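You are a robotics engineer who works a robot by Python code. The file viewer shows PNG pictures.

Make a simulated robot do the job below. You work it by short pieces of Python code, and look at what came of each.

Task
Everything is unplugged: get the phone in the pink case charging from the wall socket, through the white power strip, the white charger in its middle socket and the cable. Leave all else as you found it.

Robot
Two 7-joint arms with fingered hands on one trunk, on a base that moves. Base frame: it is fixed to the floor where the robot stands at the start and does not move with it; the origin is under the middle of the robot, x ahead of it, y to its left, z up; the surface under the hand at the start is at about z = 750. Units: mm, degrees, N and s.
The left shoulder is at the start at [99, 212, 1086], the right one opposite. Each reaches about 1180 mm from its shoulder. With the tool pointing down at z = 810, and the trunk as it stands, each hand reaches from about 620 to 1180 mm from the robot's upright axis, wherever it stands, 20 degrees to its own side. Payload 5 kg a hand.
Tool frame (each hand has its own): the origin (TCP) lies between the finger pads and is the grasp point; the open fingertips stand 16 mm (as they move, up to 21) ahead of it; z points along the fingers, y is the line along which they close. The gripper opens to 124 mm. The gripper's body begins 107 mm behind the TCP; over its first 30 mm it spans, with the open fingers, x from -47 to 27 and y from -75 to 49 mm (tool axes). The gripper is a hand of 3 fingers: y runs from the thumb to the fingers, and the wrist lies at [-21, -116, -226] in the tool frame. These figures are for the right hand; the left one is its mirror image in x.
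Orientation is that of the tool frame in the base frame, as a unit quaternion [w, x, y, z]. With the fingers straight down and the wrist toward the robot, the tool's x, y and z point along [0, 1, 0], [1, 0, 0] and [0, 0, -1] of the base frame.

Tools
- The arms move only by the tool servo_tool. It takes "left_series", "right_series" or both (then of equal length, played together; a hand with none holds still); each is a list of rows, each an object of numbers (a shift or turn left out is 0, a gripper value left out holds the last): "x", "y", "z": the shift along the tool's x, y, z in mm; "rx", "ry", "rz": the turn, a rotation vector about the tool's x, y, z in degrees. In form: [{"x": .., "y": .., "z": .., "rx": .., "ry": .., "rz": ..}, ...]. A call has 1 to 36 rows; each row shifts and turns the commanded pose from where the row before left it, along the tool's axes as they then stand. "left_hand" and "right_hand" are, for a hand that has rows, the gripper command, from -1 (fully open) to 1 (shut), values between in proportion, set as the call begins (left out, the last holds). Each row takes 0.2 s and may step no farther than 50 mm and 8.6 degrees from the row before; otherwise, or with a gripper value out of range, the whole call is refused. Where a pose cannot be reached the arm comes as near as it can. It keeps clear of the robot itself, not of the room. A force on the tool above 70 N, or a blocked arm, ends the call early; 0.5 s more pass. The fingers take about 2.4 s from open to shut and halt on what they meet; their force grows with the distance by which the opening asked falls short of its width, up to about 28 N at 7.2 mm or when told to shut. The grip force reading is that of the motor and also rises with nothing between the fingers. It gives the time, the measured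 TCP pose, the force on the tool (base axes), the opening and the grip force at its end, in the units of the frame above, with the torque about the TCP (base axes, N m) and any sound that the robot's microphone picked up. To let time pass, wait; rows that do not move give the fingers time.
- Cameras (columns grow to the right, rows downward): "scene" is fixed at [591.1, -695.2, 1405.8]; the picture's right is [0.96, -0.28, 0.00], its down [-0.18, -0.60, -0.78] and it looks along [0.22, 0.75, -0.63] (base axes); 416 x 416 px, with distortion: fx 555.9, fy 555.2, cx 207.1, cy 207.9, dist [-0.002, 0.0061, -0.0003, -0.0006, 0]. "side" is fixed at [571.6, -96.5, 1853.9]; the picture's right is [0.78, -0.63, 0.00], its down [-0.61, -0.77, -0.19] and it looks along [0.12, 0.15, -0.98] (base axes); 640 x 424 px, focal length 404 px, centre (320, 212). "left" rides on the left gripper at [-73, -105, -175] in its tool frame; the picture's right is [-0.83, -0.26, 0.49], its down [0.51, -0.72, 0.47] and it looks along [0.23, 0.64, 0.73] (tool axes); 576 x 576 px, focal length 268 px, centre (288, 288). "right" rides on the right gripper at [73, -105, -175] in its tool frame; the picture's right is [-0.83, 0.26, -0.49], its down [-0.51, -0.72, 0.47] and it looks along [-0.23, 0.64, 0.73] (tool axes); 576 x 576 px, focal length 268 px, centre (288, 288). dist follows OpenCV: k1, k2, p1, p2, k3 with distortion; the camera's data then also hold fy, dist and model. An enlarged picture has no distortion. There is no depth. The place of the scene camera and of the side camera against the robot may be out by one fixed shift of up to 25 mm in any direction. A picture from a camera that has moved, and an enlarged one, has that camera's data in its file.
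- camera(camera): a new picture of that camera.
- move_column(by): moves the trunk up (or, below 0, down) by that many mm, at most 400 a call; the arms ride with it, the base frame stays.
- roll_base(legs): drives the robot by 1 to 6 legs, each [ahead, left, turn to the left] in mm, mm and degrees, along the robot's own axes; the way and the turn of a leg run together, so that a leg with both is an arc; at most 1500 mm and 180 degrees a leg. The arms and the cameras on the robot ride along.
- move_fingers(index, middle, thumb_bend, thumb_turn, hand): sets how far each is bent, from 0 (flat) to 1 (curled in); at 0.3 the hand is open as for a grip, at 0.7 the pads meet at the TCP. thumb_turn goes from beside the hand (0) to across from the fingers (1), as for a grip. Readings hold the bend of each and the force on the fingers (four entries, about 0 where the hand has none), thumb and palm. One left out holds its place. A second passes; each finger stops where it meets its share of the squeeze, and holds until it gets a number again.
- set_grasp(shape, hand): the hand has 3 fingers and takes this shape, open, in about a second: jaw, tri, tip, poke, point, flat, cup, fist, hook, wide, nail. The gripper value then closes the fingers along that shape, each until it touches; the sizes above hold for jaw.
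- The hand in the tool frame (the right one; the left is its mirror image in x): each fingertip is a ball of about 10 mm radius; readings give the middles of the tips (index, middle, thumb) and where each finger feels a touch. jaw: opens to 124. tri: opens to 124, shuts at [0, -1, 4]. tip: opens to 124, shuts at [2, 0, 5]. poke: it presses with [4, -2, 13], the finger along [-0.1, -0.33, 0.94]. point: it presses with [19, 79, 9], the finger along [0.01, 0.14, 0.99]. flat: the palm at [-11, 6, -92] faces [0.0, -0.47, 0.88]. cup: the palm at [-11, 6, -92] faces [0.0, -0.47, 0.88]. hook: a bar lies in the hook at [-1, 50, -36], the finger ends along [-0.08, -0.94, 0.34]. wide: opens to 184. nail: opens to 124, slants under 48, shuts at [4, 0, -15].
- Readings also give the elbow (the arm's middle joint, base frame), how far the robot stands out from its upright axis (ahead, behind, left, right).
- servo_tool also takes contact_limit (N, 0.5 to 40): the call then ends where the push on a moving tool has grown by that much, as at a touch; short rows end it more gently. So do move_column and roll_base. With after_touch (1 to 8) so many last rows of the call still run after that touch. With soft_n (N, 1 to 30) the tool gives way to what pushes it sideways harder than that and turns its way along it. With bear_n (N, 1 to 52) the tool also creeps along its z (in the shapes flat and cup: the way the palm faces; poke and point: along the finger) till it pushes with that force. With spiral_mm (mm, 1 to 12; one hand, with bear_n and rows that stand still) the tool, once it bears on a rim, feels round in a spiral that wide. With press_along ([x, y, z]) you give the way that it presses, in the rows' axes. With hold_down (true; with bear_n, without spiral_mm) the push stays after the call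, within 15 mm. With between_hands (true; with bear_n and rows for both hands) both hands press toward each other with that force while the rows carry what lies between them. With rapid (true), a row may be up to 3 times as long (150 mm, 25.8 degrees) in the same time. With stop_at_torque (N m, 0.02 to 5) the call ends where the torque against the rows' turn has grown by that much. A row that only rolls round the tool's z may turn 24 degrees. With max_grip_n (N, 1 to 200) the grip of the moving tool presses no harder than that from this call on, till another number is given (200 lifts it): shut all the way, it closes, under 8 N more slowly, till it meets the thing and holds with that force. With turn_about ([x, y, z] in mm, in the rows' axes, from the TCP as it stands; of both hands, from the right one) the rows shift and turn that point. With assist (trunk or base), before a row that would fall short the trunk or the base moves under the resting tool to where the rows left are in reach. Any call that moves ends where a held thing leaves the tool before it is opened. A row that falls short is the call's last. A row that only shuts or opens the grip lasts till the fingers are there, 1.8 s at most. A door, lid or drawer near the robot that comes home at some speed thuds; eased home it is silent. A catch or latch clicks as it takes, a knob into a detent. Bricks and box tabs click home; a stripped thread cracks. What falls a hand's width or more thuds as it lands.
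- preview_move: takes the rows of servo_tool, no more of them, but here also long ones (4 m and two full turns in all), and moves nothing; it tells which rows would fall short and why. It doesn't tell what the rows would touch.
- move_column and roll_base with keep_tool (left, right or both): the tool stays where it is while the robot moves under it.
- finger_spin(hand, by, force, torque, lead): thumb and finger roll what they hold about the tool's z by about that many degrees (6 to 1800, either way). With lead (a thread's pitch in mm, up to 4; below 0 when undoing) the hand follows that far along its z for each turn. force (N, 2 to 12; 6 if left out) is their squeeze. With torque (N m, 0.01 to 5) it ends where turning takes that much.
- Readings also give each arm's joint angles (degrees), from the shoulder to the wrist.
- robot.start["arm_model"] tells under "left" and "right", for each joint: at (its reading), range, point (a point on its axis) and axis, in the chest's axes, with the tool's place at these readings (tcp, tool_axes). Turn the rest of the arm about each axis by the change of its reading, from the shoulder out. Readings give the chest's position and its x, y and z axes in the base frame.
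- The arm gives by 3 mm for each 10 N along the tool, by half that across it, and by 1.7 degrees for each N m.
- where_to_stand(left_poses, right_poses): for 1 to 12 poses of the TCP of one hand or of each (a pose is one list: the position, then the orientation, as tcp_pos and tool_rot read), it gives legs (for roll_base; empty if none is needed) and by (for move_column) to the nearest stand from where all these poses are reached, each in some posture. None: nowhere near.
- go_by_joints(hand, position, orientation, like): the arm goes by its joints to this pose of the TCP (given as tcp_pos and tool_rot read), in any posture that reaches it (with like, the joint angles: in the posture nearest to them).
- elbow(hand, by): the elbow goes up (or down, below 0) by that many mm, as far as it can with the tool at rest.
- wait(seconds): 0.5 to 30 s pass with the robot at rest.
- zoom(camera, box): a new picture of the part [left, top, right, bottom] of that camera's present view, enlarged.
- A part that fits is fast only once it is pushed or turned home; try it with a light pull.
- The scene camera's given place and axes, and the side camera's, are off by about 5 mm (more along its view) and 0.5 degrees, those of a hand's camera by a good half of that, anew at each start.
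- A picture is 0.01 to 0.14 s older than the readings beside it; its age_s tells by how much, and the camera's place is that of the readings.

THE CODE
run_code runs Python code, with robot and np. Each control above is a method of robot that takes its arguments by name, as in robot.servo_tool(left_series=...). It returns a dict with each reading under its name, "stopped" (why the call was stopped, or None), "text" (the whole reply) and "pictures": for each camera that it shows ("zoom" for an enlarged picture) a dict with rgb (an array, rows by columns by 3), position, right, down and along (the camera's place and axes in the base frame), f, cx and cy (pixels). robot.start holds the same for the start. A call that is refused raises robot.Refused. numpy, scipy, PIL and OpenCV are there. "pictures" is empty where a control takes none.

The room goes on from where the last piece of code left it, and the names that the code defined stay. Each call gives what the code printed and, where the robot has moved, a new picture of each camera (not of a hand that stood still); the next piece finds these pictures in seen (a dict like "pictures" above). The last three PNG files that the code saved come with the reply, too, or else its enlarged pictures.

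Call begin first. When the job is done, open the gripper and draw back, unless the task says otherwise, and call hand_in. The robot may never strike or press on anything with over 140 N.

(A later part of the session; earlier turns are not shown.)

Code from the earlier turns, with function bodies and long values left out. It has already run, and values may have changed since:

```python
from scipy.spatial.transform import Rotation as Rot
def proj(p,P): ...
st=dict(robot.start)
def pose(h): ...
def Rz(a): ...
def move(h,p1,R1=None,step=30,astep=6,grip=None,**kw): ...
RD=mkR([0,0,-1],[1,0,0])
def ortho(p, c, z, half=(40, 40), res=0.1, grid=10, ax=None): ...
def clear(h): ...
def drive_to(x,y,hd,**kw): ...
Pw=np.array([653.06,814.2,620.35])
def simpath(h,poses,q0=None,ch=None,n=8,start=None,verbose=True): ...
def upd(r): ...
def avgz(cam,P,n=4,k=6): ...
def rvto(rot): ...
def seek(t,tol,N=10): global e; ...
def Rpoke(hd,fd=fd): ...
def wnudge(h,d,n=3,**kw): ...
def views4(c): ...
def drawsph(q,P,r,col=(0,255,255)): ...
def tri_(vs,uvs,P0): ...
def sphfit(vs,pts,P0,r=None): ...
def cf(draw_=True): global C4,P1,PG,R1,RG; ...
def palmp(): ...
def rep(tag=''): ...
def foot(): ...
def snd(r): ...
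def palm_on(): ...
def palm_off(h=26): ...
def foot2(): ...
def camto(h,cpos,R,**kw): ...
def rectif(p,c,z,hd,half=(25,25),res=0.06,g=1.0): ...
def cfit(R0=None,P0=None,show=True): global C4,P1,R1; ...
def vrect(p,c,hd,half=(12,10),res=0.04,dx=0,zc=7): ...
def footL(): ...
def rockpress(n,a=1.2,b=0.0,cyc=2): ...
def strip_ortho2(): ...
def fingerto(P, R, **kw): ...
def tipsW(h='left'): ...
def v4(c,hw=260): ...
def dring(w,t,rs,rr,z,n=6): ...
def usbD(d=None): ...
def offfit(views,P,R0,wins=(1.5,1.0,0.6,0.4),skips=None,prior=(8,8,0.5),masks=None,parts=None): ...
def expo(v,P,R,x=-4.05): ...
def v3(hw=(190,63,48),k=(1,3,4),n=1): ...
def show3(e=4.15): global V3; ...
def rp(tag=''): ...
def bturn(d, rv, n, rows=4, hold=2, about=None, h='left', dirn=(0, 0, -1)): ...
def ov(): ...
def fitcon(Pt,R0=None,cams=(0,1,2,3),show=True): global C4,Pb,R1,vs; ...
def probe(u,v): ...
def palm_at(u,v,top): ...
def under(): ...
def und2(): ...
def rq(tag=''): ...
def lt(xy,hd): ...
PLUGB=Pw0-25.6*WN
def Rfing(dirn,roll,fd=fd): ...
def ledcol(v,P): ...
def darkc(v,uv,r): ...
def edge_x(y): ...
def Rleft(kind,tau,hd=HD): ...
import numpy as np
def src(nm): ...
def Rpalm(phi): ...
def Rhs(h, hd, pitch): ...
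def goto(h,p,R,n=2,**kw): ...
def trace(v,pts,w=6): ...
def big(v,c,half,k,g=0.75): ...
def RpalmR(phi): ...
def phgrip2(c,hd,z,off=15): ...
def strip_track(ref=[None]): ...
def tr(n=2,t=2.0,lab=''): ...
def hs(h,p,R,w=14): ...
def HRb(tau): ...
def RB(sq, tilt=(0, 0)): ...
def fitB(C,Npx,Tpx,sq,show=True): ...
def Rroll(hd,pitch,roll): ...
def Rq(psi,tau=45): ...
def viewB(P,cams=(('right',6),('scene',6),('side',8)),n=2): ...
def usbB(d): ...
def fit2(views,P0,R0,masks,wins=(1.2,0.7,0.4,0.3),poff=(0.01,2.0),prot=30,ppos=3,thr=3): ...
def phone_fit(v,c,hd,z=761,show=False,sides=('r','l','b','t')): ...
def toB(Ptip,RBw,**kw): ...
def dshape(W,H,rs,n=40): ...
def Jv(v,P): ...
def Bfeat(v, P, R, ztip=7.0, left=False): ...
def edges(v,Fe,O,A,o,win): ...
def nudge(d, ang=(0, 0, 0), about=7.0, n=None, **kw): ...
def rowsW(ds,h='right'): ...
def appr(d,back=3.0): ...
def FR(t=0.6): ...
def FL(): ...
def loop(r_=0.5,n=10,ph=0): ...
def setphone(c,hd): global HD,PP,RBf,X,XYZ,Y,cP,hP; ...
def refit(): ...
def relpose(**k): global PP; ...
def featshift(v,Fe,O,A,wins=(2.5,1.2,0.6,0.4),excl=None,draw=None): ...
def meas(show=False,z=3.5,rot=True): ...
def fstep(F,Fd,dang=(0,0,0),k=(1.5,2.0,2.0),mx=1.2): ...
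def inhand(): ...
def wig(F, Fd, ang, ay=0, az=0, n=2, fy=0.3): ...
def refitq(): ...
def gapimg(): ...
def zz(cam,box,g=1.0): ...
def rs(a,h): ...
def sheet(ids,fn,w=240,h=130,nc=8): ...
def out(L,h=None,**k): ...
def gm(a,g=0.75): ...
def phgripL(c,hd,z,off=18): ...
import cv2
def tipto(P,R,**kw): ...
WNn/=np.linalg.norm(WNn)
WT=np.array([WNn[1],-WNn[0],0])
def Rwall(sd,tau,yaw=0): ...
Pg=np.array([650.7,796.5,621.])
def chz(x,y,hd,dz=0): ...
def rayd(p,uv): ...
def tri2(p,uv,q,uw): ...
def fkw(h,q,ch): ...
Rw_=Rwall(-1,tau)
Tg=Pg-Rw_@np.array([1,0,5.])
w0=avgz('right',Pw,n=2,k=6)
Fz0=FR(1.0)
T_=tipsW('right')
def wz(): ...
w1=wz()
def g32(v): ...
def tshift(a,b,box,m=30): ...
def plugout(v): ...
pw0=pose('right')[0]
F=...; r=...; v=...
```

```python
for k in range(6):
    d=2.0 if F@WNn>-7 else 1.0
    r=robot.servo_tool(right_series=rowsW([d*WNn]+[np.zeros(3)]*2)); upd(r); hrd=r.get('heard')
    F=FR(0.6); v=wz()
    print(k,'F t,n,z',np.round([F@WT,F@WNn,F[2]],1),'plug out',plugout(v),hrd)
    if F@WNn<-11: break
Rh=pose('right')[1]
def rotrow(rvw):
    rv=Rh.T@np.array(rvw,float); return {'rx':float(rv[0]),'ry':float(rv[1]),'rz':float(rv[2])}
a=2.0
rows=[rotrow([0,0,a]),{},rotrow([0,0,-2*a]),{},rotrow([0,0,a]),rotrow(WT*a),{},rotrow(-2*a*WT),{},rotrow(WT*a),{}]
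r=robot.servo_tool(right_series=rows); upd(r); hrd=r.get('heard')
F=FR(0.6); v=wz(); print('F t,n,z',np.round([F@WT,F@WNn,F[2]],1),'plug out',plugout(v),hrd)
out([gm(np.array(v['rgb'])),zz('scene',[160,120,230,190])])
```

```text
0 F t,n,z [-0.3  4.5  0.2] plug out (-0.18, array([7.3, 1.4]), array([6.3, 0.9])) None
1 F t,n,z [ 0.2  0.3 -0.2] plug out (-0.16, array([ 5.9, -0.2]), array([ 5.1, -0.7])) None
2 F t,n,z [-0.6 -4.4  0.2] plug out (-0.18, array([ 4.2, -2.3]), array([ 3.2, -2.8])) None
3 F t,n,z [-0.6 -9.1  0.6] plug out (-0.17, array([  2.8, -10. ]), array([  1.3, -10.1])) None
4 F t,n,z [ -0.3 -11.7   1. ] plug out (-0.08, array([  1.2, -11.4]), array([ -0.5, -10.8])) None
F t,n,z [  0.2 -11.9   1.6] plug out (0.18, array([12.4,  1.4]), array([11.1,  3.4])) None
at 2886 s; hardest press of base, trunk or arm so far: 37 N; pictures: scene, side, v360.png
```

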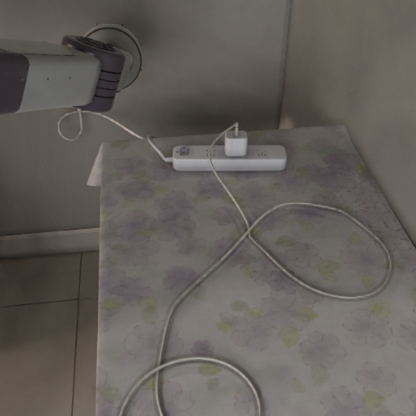

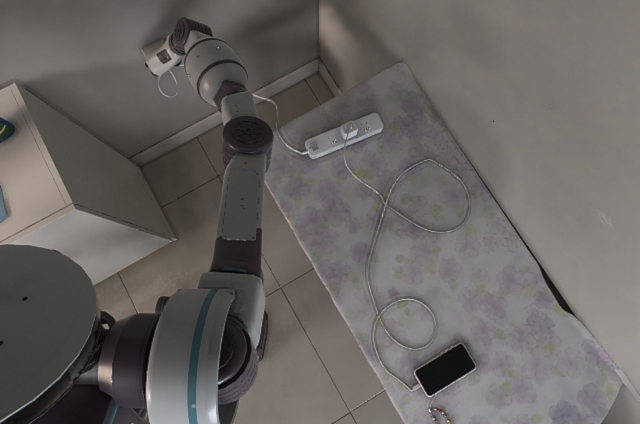

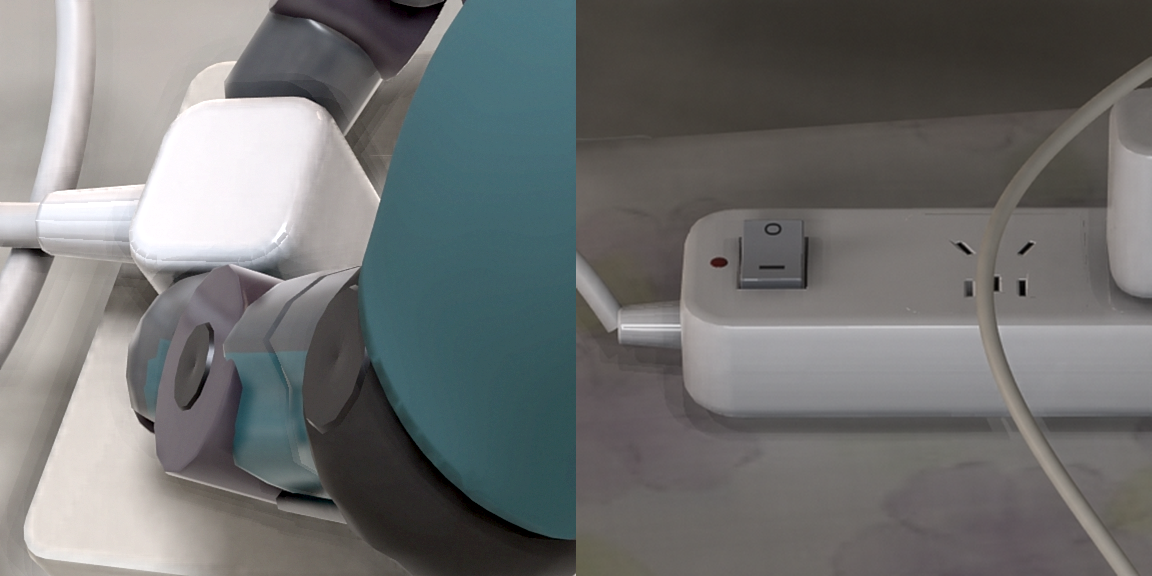

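```python
r=robot.servo_tool(right_series=rowsW([-1.5*WNn]*3+[np.zeros(3)]*2)); upd(r)
F=FR(0.6); print(np.round([F@WT,F@WNn,F[2]],1))
r=robot.servo_tool(right_series=[{}]*5,right_hand=0.25); upd(r); print(st['right_width'],r.get('heard'))
v=wz()
p,Rh=pose('right')
move('right',p-Rw_[:,2]*30-WNn*5,Rw_,step=6,contact_limit=4); print(st['stopped'])
v2=wz()
for P_,R_ in [(Pg-Rw_[:,2]*100,Rw_),(np.array([645,680,820.]),Rwall(-1,58)),(np.array([660,560,940.]),Rwall(-1,75,-10))]:
    move('right',P_,R_,step=20,astep=4)
    c_=clear('right'); print(st['stopped'],st['right_tcp_pos'],st['right_joint angles'],st['right_elbow'],c_)
    if st['stopped'] or min(c_.values())<100: break
out([gm(np.array(v['rgb'])),gm(np.array(v2['rgb']))])
```

```text
[-0.4 -0.1  0.2]
46.2 None
None
None [641.9, 739.3, 703.8] [102.8, 18.1, -84.2, 63.8, 113.8, -46.0, -108.6] [754.6, 175.8, 979.3] {'cab': 459, 'items': 520, 'table': 136, 'wallL': 166}
None [646.2, 680.0, 819.5] [111.9, 27.4, -86.6, 79.7, 113.8, -49.3, -94.7] [807.9, 125.7, 1054.1] {'cab': 493, 'items': 534, 'table': 218, 'wallL': 213}
None [658.5, 558.7, 939.9] [124.4, 37.2, -89.4, 92.7, 117.7, -61.3, -68.6] [841.6, 56.8, 1149.2] {'cab': 563, 'items': 563, 'table': 331, 'wallL': 284}
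at 2897 s; hardest press of base, trunk or arm so far: 37 N; pictures: scene, right, side, v361.png
```

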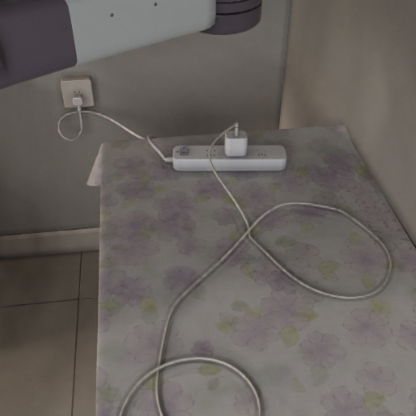

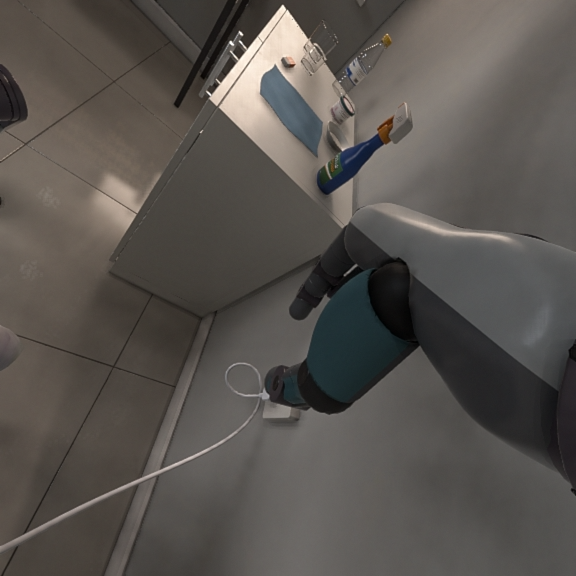

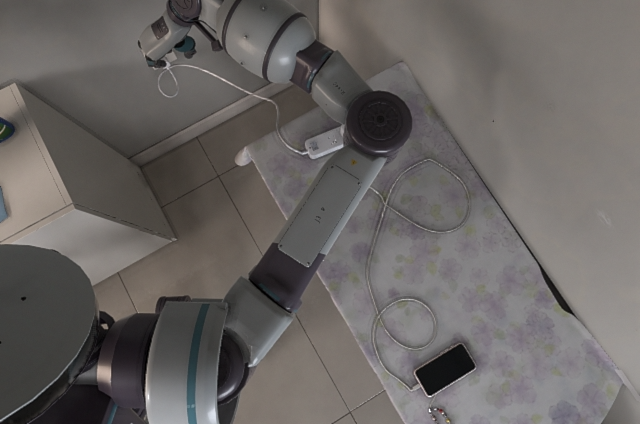

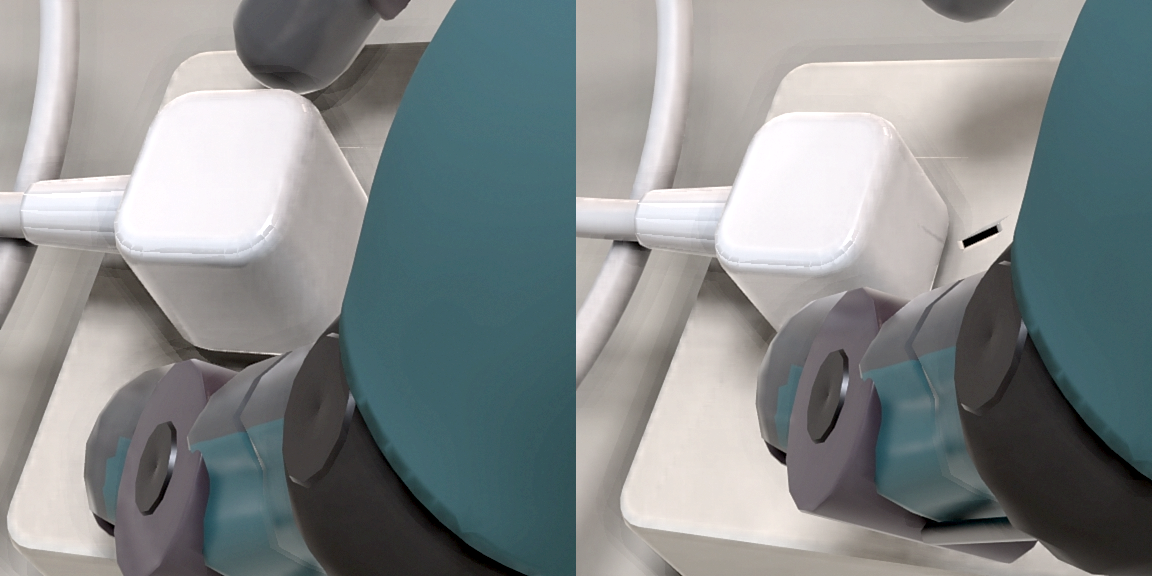

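```python
Rk=Rpoke(20); print(Rk)
def RpokeR(hd):
    R=Rz(hd)@RD; a=R@np.array([-0.1,-0.33,0.94]); a/=np.linalg.norm(a); b=np.array([0,0,-1.]); ax=np.cross(a,b)
    return Rot.from_rotvec(ax/np.linalg.norm(ax)*np.arcsin(np.linalg.norm(ax))).as_matrix()@R
for hd in (0,30,60):
    print(hd)
    simpath('right',[(np.array([760,380,980.]),Rz(55)@RD),(np.array([820,210,900.]),RpokeR(hd)),(np.array([820,210,797.]),RpokeR(hd))])
print('trim')
simpath('right',[(np.array([760,380,980.]),Rz(55)@RD),(np.array([920,185,920.]),Rz(-15)@RD),(np.array([920,185,804.5]),Rz(-15)@RD),(np.array([929,203,804.5]),Rz(11)@RD)])
```

```text
[[-0.32  0.88  0.34]
 [ 0.94  0.34  0.02]
 [-0.1   0.33 -0.94]]
0
[760. 380. 980.] [ 144.   60. -106.  125.   66.  -68.   66.] {'cab': 536, 'items': 510, 'table': 329, 'wallL': 325} [ 854. -146. 1229.]
  fail at 1.0 toward [820. 210. 900.] [ 136.01   68.35 -113.57  141.89   33.74 -101.55  117.48]
30
[760. 380. 980.] [ 144.   60. -106.  125.   66.  -68.   66.] {'cab': 536, 'items': 510, 'table': 329, 'wallL': 325} [ 854. -146. 1229.]
  fail at 0.875 toward [820. 210. 900.] [ 137.2    79.89 -111.2   141.54   33.77  -71.86   88.46]
60
[760. 380. 980.] [ 144.   60. -106.  125.   66.  -68.   66.] {'cab': 536, 'items': 510, 'table': 329, 'wallL': 325} [ 854. -146. 1229.]
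[820. 210. 900.] [ 135.   97. -113.  137.   42.  -37.   55.] {'cab': 552, 'items': 527, 'table': 262, 'wallL': 505} [ 742. -409. 1126.]
[820. 210. 797.] [ 130.   92. -124.  133.   15.  -30.   76.] {'cab': 602, 'items': 585, 'table': 159, 'wallL': 702} [ 762. -384. 1126.]
trim
[760. 380. 980.] [ 144.   60. -106.  125.   66.  -68.   66.] {'cab': 536, 'items': 510, 'table': 329, 'wallL': 325} [ 854. -146. 1229.]
[920. 185. 920.] [ 142.   73. -111.  123.   59. -100.  113.] {'cab': 555, 'items': 528, 'table': 320, 'wallL': 480} [ 836. -245. 1187.]
[920. 185. 804.] [ 133.   71. -117.  121.   51.  -91.  120.] {'cab': 628, 'items': 585, 'table': 204, 'wallL': 503} [ 844. -227. 1160.]
[929. 203. 804.] [ 134.   76. -118.  122.   45.  -75.   96.] {'cab': 628, 'items': 585, 'table': 204, 'wallL': 506} [ 831. -265. 1157.]
at 2897 s; hardest press of base, trunk or arm so far: 37 N; pictures: none, as the robot has not moved
```

```python
drive_to(10,-70,35)
print(clear('left'),clear('right'),st['right_tcp_pos'])
for hd in (30,60):
    simpath('right',[(np.array([760,280,960.]),Rz(45)@RD),(np.array([820,210,900.]),RpokeR(hd)),(np.array([820,210,797.]),RpokeR(hd))])
simpath('right',[(np.array([760,280,960.]),Rz(45)@RD),(np.array([920,185,920.]),Rz(-15)@RD),(np.array([920,185,804.5]),Rz(-15)@RD),(np.array([929,203,804.5]),Rz(11)@RD)])
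print(strip_track())
```

```text
base [4.0, -70.7, 35.4] None []
{'cab': 438, 'items': 294, 'table': 714, 'wallL': 368} {'cab': 568, 'items': 564, 'table': 316, 'wallL': 500} [628.9, 369.1, 940.2]
[760. 280. 960.] [ 141.   47. -109.  105.   70.  -58.   57.] {'cab': 548, 'items': 528, 'table': 319, 'wallL': 526} [ 665. -255. 1243.]
[820. 210. 900.] [ 131.   59. -109.  115.   31.  -55.   89.] {'cab': 556, 'items': 538, 'table': 261, 'wallL': 565} [ 652. -348. 1172.]
[820. 210. 797.] [ 122.   57. -111.  111.   18.  -52.   97.] {'cab': 526, 'items': 573, 'table': 159, 'wallL': 628} [ 658. -331. 1126.]
[760. 280. 960.] [ 141.   47. -109.  105.   70.  -58.   57.] {'cab': 548, 'items': 528, 'table': 319, 'wallL': 526} [ 665. -255. 1243.]
[820. 210. 900.] [ 132.   63. -110.  106.   62.  -24.   40.] {'cab': 564, 'items': 545, 'table': 261, 'wallL': 574} [ 638. -382. 1171.]
[820. 210. 797.] [ 120.   62. -107.  103.   47.  -18.   50.] {'cab': 602, 'items': 640, 'table': 159, 'wallL': 702} [ 644. -369. 1118.]
[760. 280. 960.] [ 141.   47. -109.  105.   70.  -58.   57.] {'cab': 548, 'items': 528, 'table': 319, 'wallL': 526} [ 665. -255. 1243.]
[920. 185. 920.] [ 138.   43. -113.   88.   64.  -82.   99.] {'cab': 566, 'items': 547, 'table': 319, 'wallL': 503} [ 672. -221. 1229.]
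[920. 185. 804.] [ 130.   41. -115.   86.   59.  -76.  104.] {'cab': 644, 'items': 640, 'table': 204, 'wallL': 503} [ 679. -205. 1178.]
[929. 203. 804.] [ 131.   45. -116.   87.   58.  -58.   82.] {'cab': 638, 'items': 640, 'table': 204, 'wallL': 506} [ 677. -233. 1178.]
[933.24 248.98 -67.01   0.37]
at 2900 s; hardest press of base, trunk or arm so far: 37 N; pictures: scene, right, left, side, 7155_zoom.png
```

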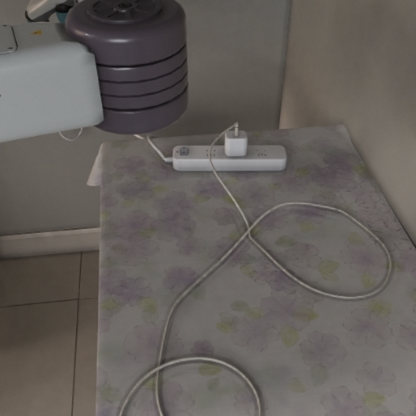

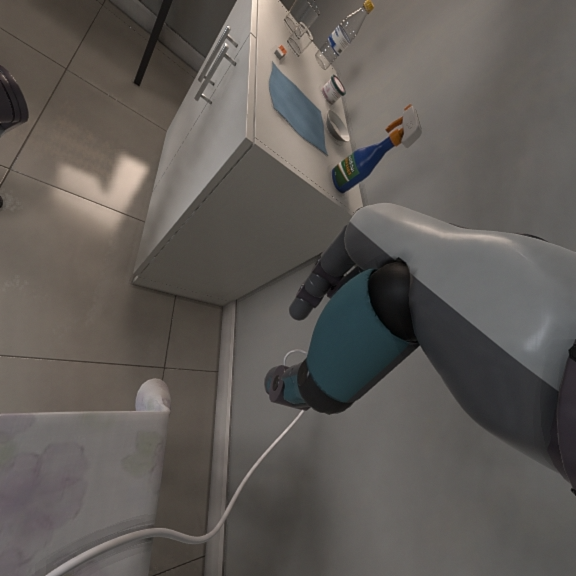

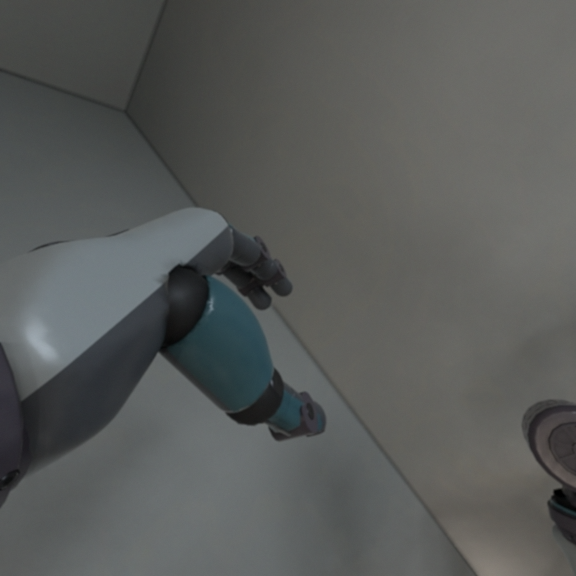

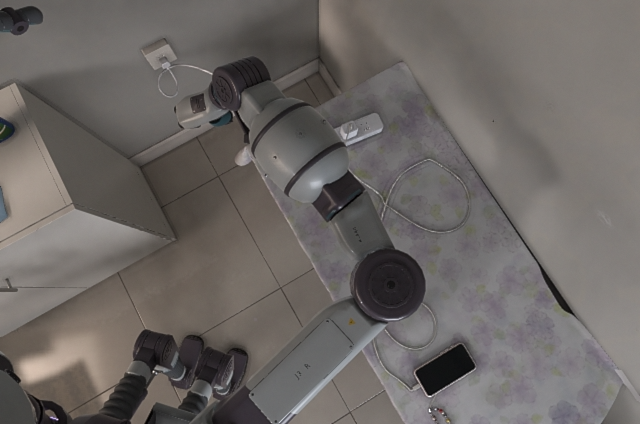

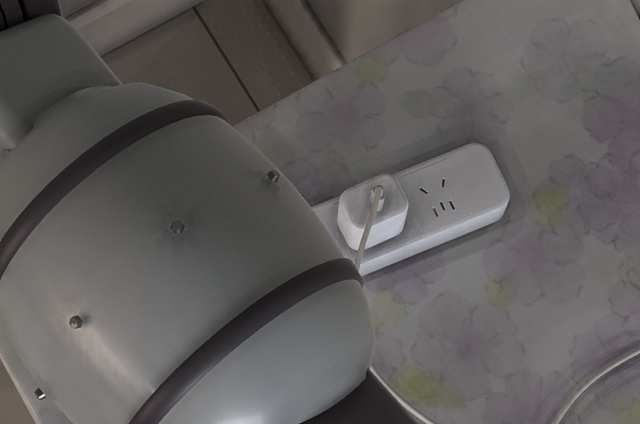

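```python
move('right',np.array([760,280,960.]),Rz(45)@RD,step=20,astep=4)
r=robot.set_grasp(shape='poke',hand='right'); upd(r)
Rk=RpokeR(30)
move('right',np.array([812,210,880.]),Rk,step=15,astep=4)
print(st['right_tcp_pos'],tipsW('right'),clear('right'))
v=avgz('right',np.array([820,208,783.]),n=2,k=3)
o=gm(ortho(v,(820,208),783,half=(40,40),res=0.1,grid=10))
vs=avgz('scene',np.array([820,208,783.]),n=2,k=6)
o2=gm(ortho(vs,(820,208),783,half=(40,40),res=0.1,grid=10))
out([o,o2])
```

```text
[811.6, 211.7, 880.8] [[811.93 216.77 878.06]
 [801.91 185.64 931.11]
 [793.06 204.34 926.99]] {'cab': 545, 'items': 565, 'table': 243, 'wallL': 627}
at 2910 s; hardest press of base, trunk or arm so far: 37 N; pictures: scene, right, side, v362.png
```

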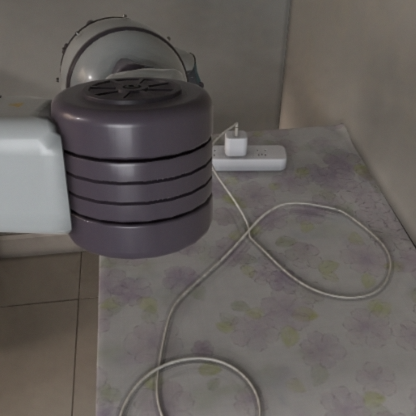

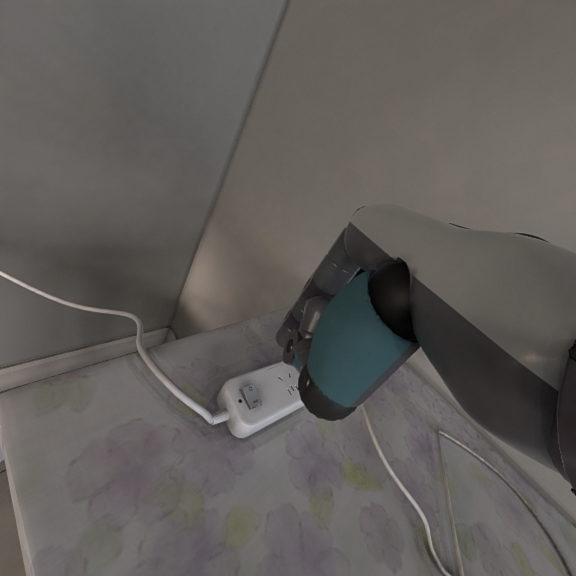

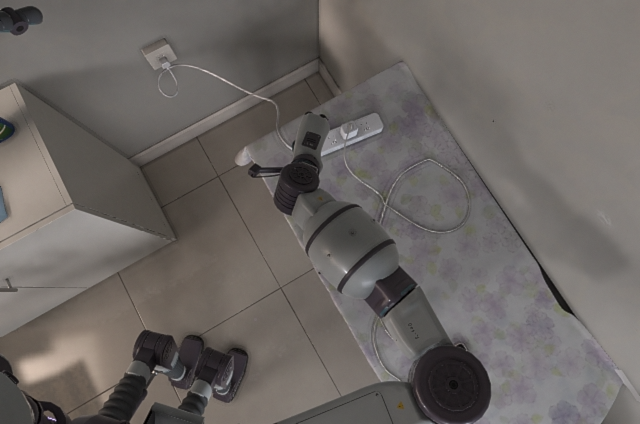

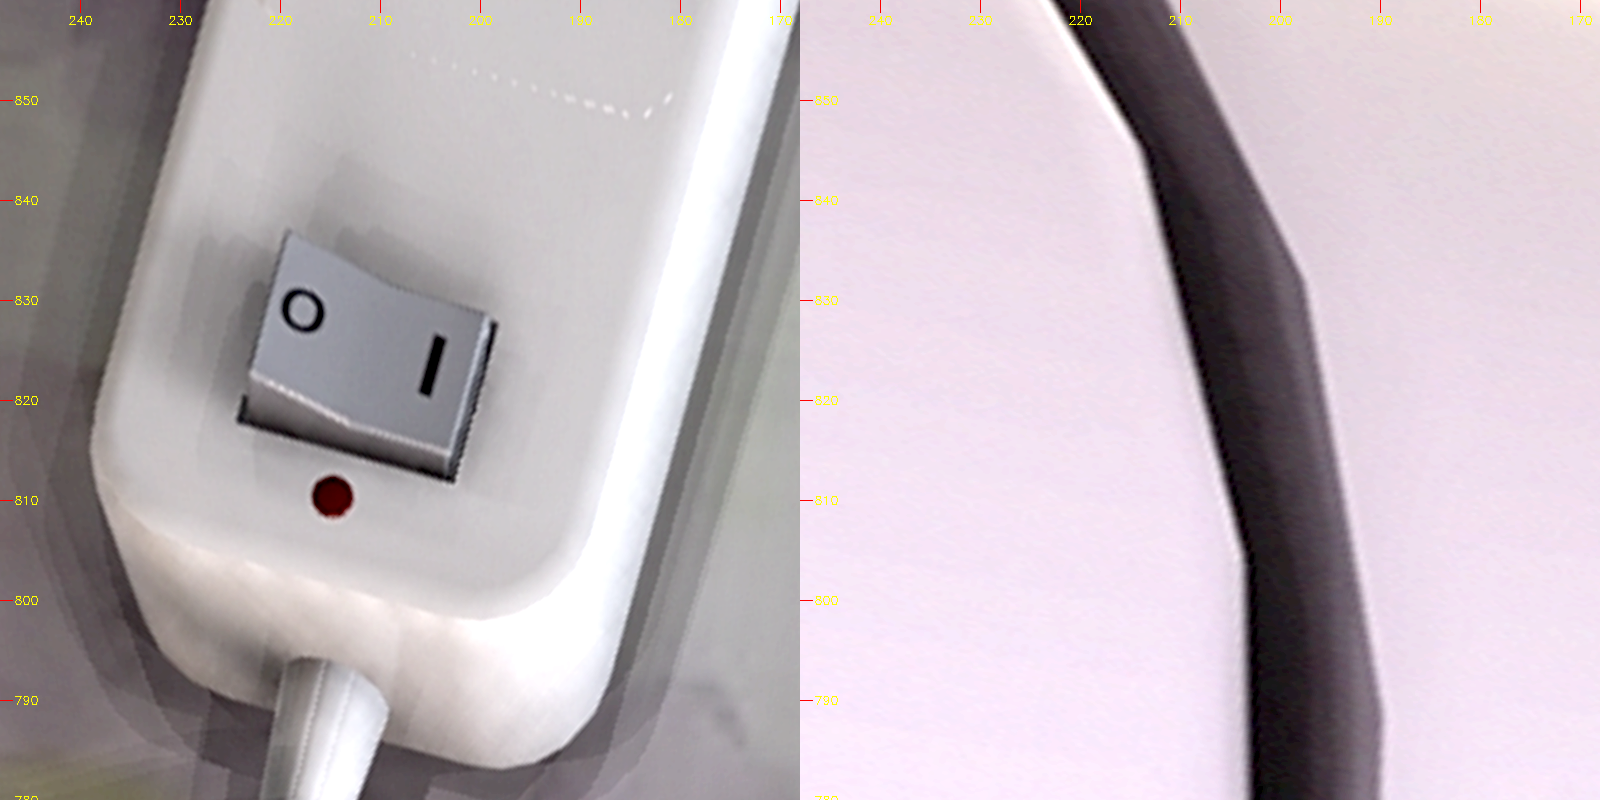

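```python
tipL=np.array(st['right_fingertips'][0])
def ballto(P,R,**kw): return move('right',np.array(P,float)-R@tipL,R,**kw)
def lampview():
    v=avgz('right',np.array([815,211,783.]),n=2,k=6)
    ph=zz('side',[405,335,495,395])
    return v,ph
goto('right',np.array([824.3,216.5,812.])-Rk@tipL,Rk)
print(tipsW('right')[0])
vA,phA=lampview()
p,_=pose('right')
r=robot.servo_tool(right_series=rowsW([np.array([0,0,-1.5])]*12+[np.array([0,0,3.])]*4),contact_limit=7,after_touch=4); upd(r)
print(r['stopped'],r.get('heard'),tipsW('right')[0],st['right_ft_force'])
goto('right',np.array([824.3,212.5,812.])-Rk@tipL,Rk)
vB,phB=lampview()
out([vA,vB,phB])
```

```text
[824.02 216.49 812.  ]
None None [825.82 217.49 805.9 ] [0.3, -0.4, 0.1]
at 2917 s; hardest press of base, trunk or arm so far: 37 N; pictures: scene, right, side, v363.png
```

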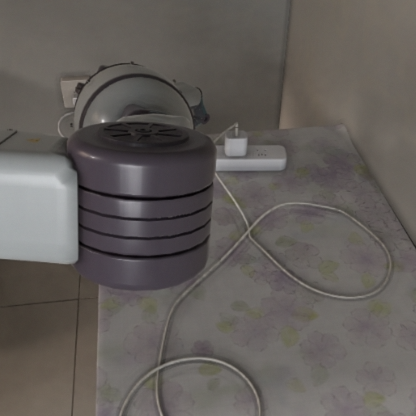

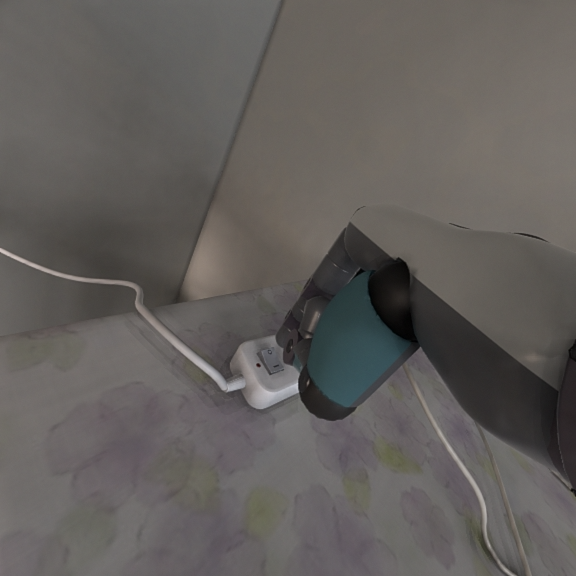

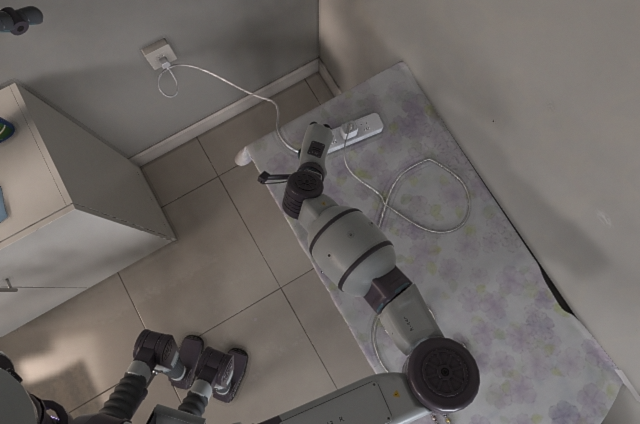

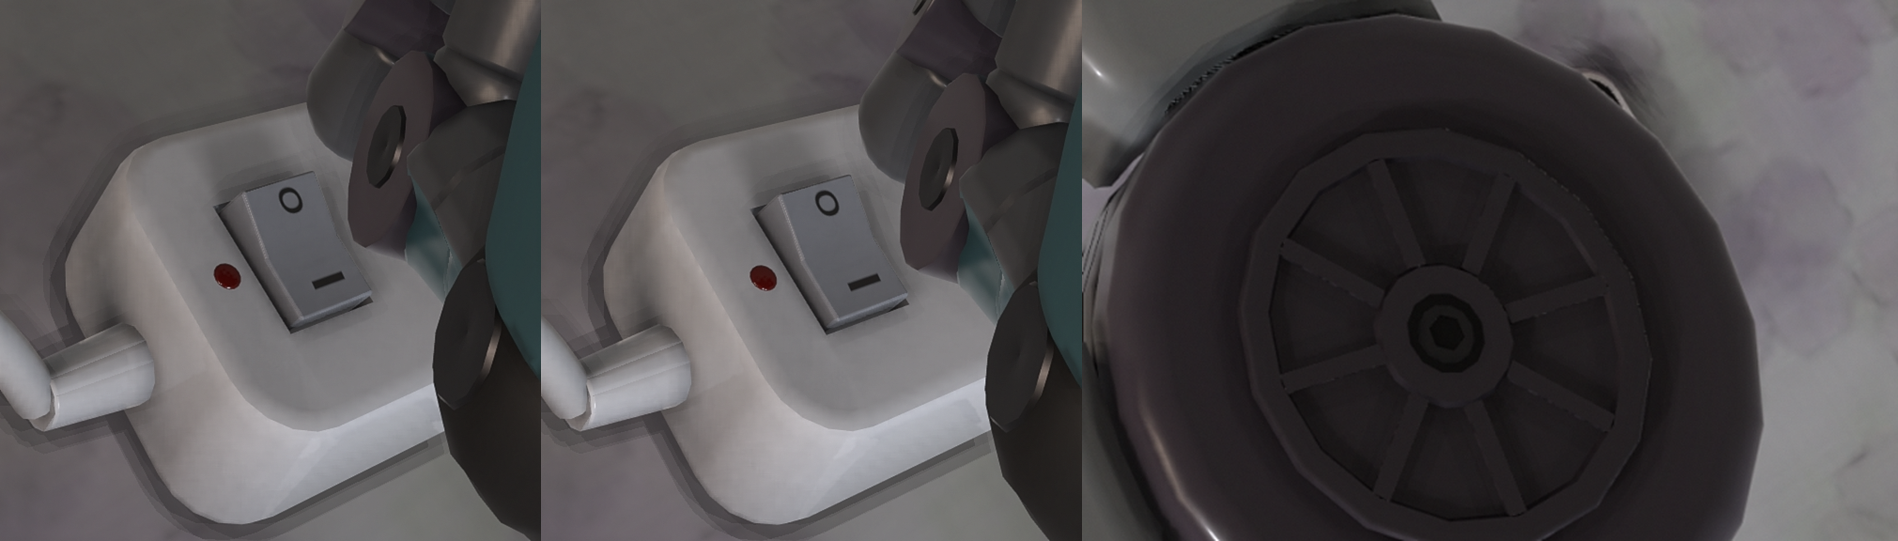

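```python
def redc(v):
    a=np.asarray(v['rgb']).astype(float); m=(a[...,0]>1.8*a[...,1]+10)&(a[...,0]>40)
    ys,xs=np.nonzero(m); return np.array([xs.mean(),ys.mean()]),len(xs)
u1,n1=redc(v); u2,n2=redc(vB); print(u1,n1,u2,n2)
Pled,e=tri2(v,u1,vB,u2); print(Pled,e)
o=gm(ortho(vB,(822,210),Pled[2],half=(25,25),res=0.07,grid=5))
o2=gm(ortho(v,(822,210),Pled[2],half=(25,25),res=0.07,grid=5))
out([o,o2])
```

```text
[255.28 291.22] 79 [236.57 295.52] 481
[816.96 216.92 773.11] 1.0589841817257013
at 2917 s; hardest press of base, trunk or arm so far: 37 N; pictures: v364.png
```

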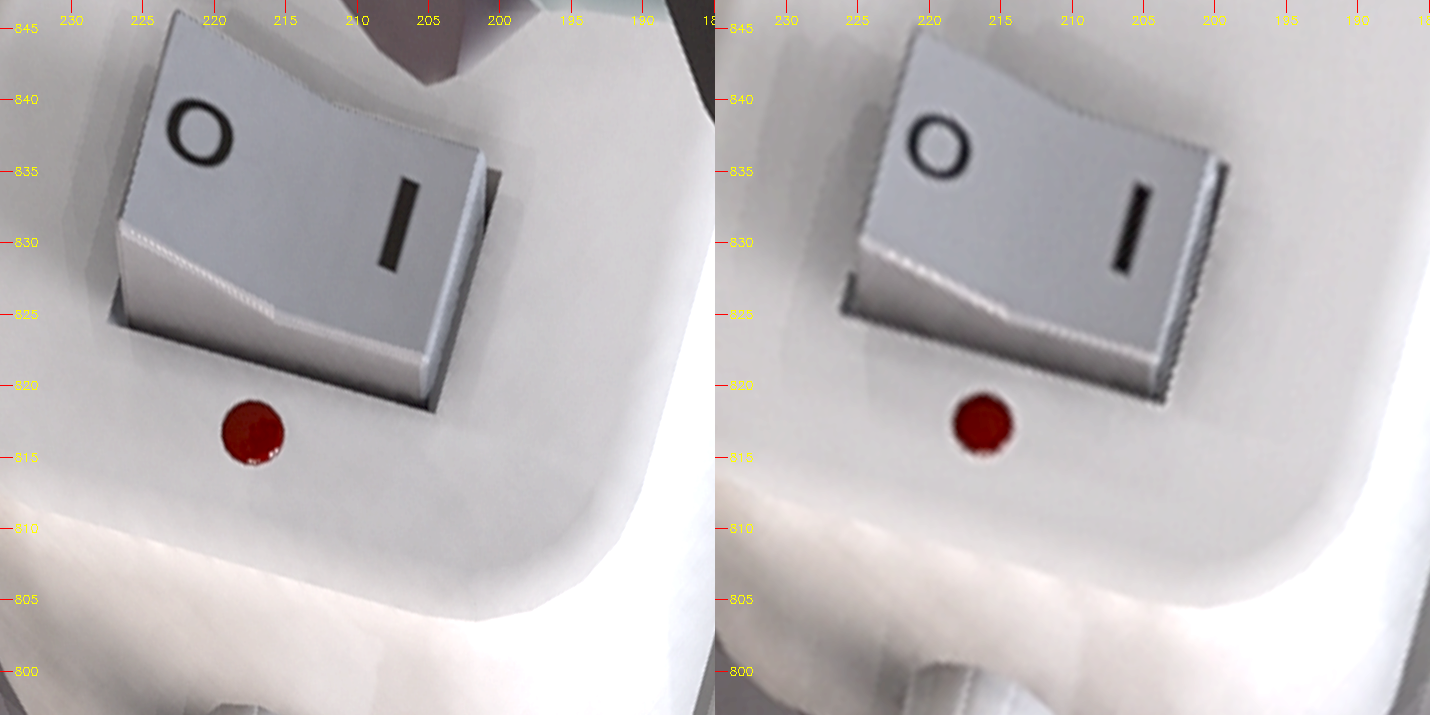

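```python
goto('right',np.array([828.0,217.5,803.])-Rk@tipL,Rk)
print(tipsW('right')[0])
r=robot.servo_tool(right_series=rowsW([np.array([0,0,-1.5])]*12+[np.array([0,0,3.])]*4),contact_limit=7,after_touch=4); upd(r)
print(r['stopped'],r.get('heard'),tipsW('right')[0],st['right_ft_force'])
p,_=pose('right')
goto('right',np.array([824.3,212.5,812.])-Rk@tipL,Rk)
vB,phB=lampview()
out([vA,vB])
```

```text
[827.53 216.38 802.38]
   >> ['heard: click'] 2922.5
None click [826.3  217.48 798.09] [-0.3, 0.1, -0.2]
at 2923 s; hardest press of base, trunk or arm so far: 37 N; pictures: scene, side, v365.png
```

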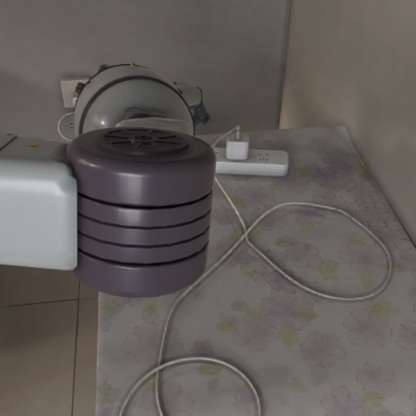

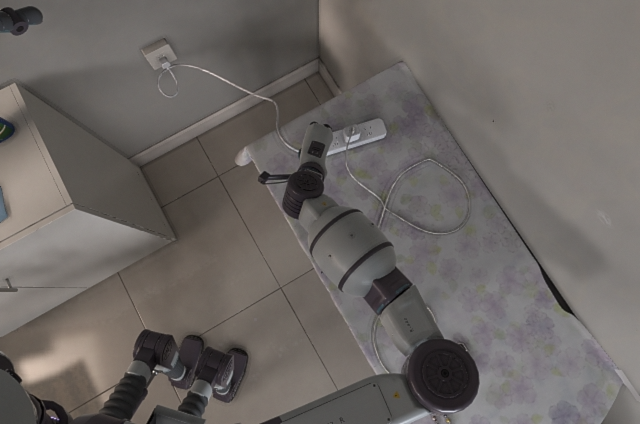

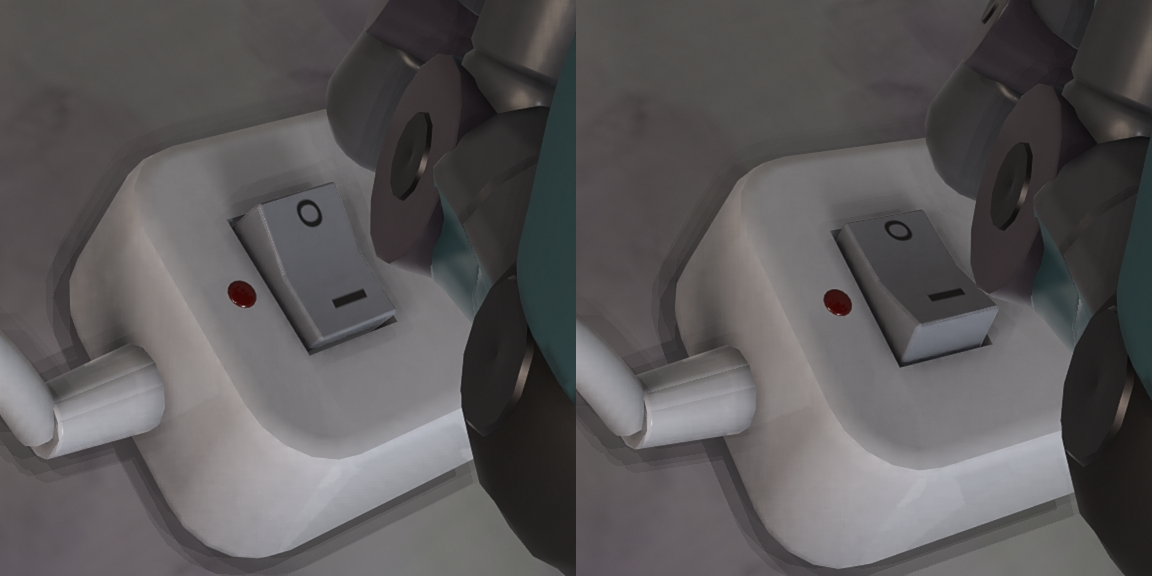

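```python
p,_=pose('right'); move('right',p+[0,0,25],Rk,step=8)
r=robot.elbow(hand='right',by=130); upd(r); print(st['right_elbow'],st['right_joint angles'],clear('right'))
r=robot.wait(seconds=2); upd(r)
phB=zz('side',[405,335,495,395])
for nm,vv in (('I',vA),('O',vB)):
    a=np.asarray(vv['rgb']).astype(float); u,n=redc(vv); x,y=int(u[0]),int(u[1])
    print(nm,a[y-4:y+5,x-4:x+5].mean((0,1)),a[y+25:y+35,x-25:x-15].mean((0,1)))
out([phB,robot.camera(camera='side')['pictures']['side']])
```

```text
[656.3, -295.4, 1252.5] [148.0, 49.7, -138.8, 113.1, 20.9, -46.3, 112.5] {'cab': 543, 'items': 578, 'table': 202, 'wallL': 631}
I [55.09  9.78  8.14] [122.69 120.01 121.45]
O [55.95 13.83 12.17] [117.84 115.2  116.63]
at 2928 s; hardest press of base, trunk or arm so far: 37 N; pictures: scene, right, side, v366.png
```

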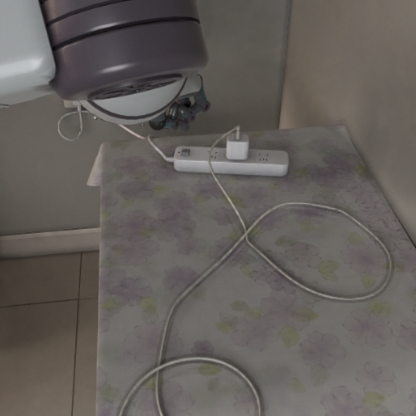

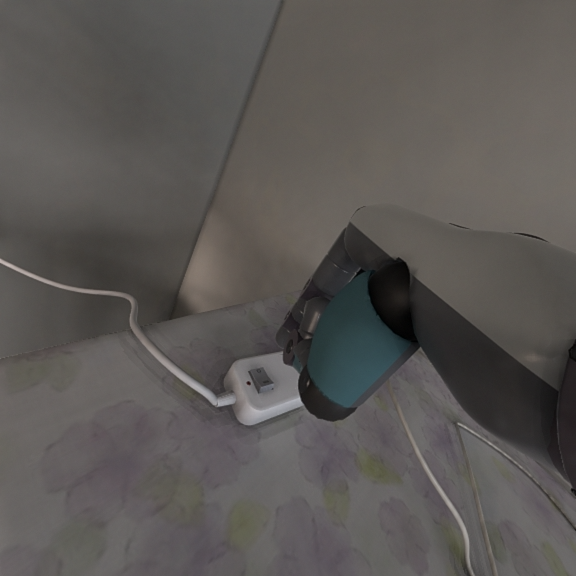

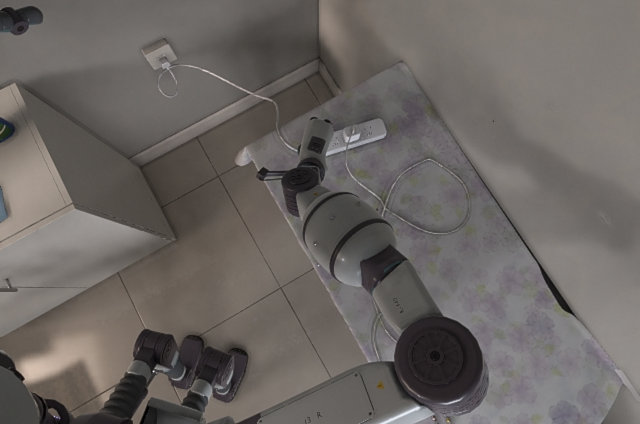

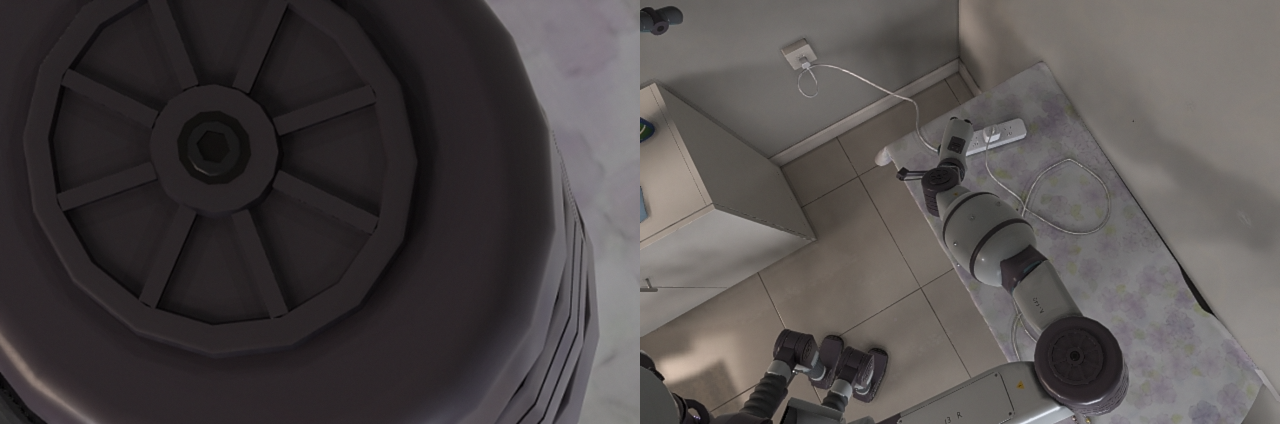

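```python
r=robot.elbow(hand='right',by=-110); upd(r)
p,_=pose('right'); move('right',p+[0,0,30],Rk,step=10)
drive_to(-130,-40,35,keep_tool='right')
print(st['right_tcp_pos'],st['right_elbow'],st['right_joint angles'],clear('right'),clear('left'))
phB=zz('side',[405,335,495,395])
out([phB,robot.camera(camera='side')['pictures']['side']])
```

```text
base [-127.5, -34.9, 35.4] None []
[824.9, 210.4, 870.1] [520.9, -309.7, 1168.9] [132.0, 58.2, -113.5, 95.8, 37.1, -37.2, 79.0] {'cab': 552, 'items': 577, 'table': 231, 'wallL': 628} {'cab': 425, 'items': 282, 'table': 791, 'wallL': 354}
at 2935 s; hardest press of base, trunk or arm so far: 37 N; pictures: scene, right, left, side, v367.png
```

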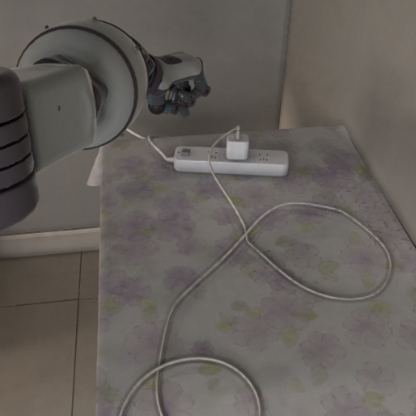

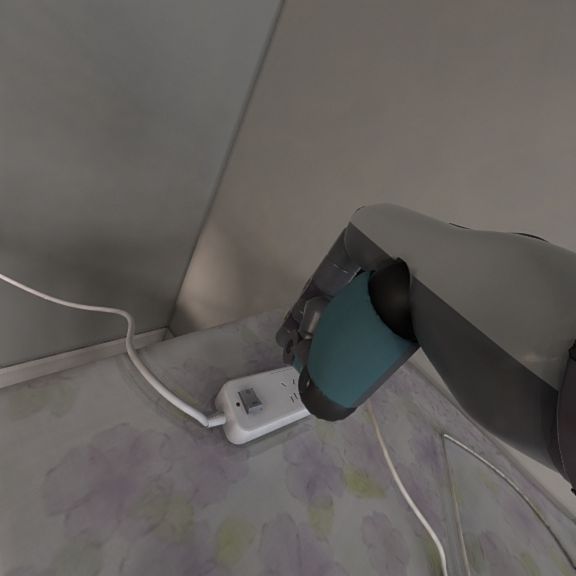

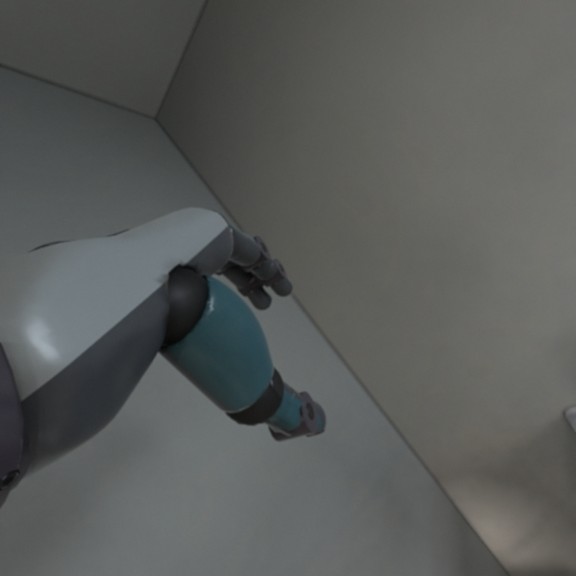

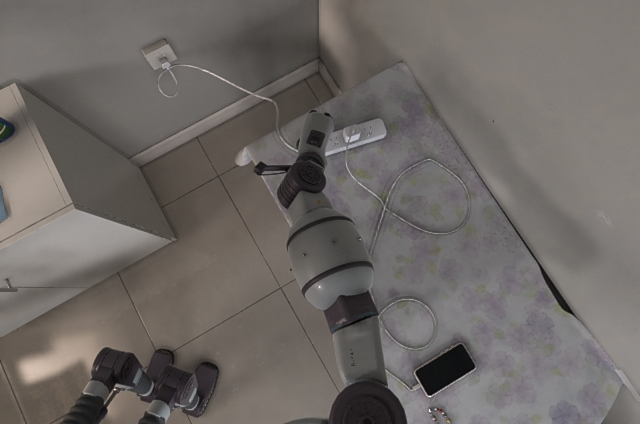

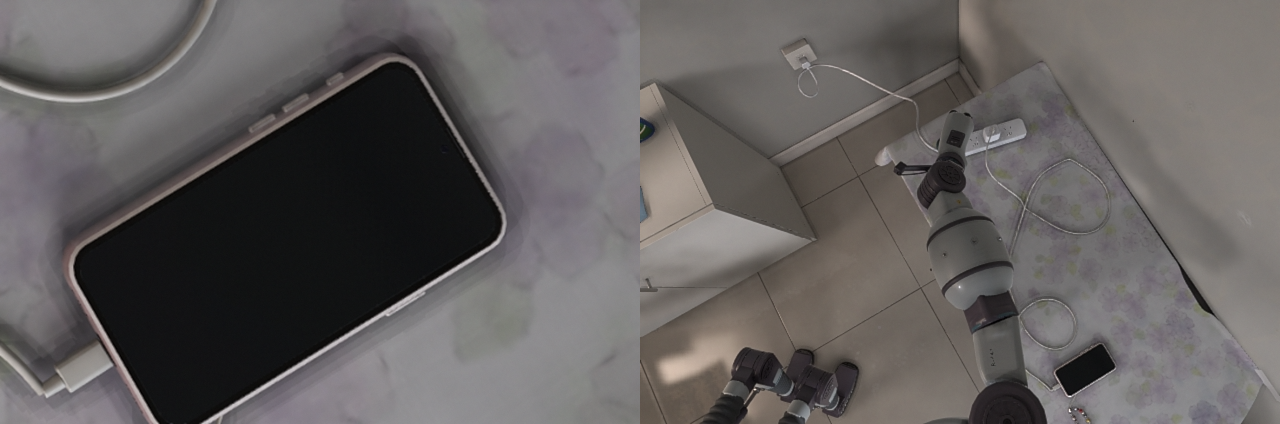

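```python
goto('right',np.array([824.3,205.5,815.])-Rk@tipL,Rk,n=3)
v=avgz('right',np.array([820,210,778.]),n=2,k=6)
o=gm(ortho(v,(822,208),778,half=(25,25),res=0.07,grid=5))
out([o,v]); print(tipsW('right')[0])
```

```text
MISS right 3.2 0.2
MISS right 3.2 0.0
[825.46 206.2  817.04]
at 2937 s; hardest press of base, trunk or arm so far: 37 N; pictures: scene, right, side, v368.png
```

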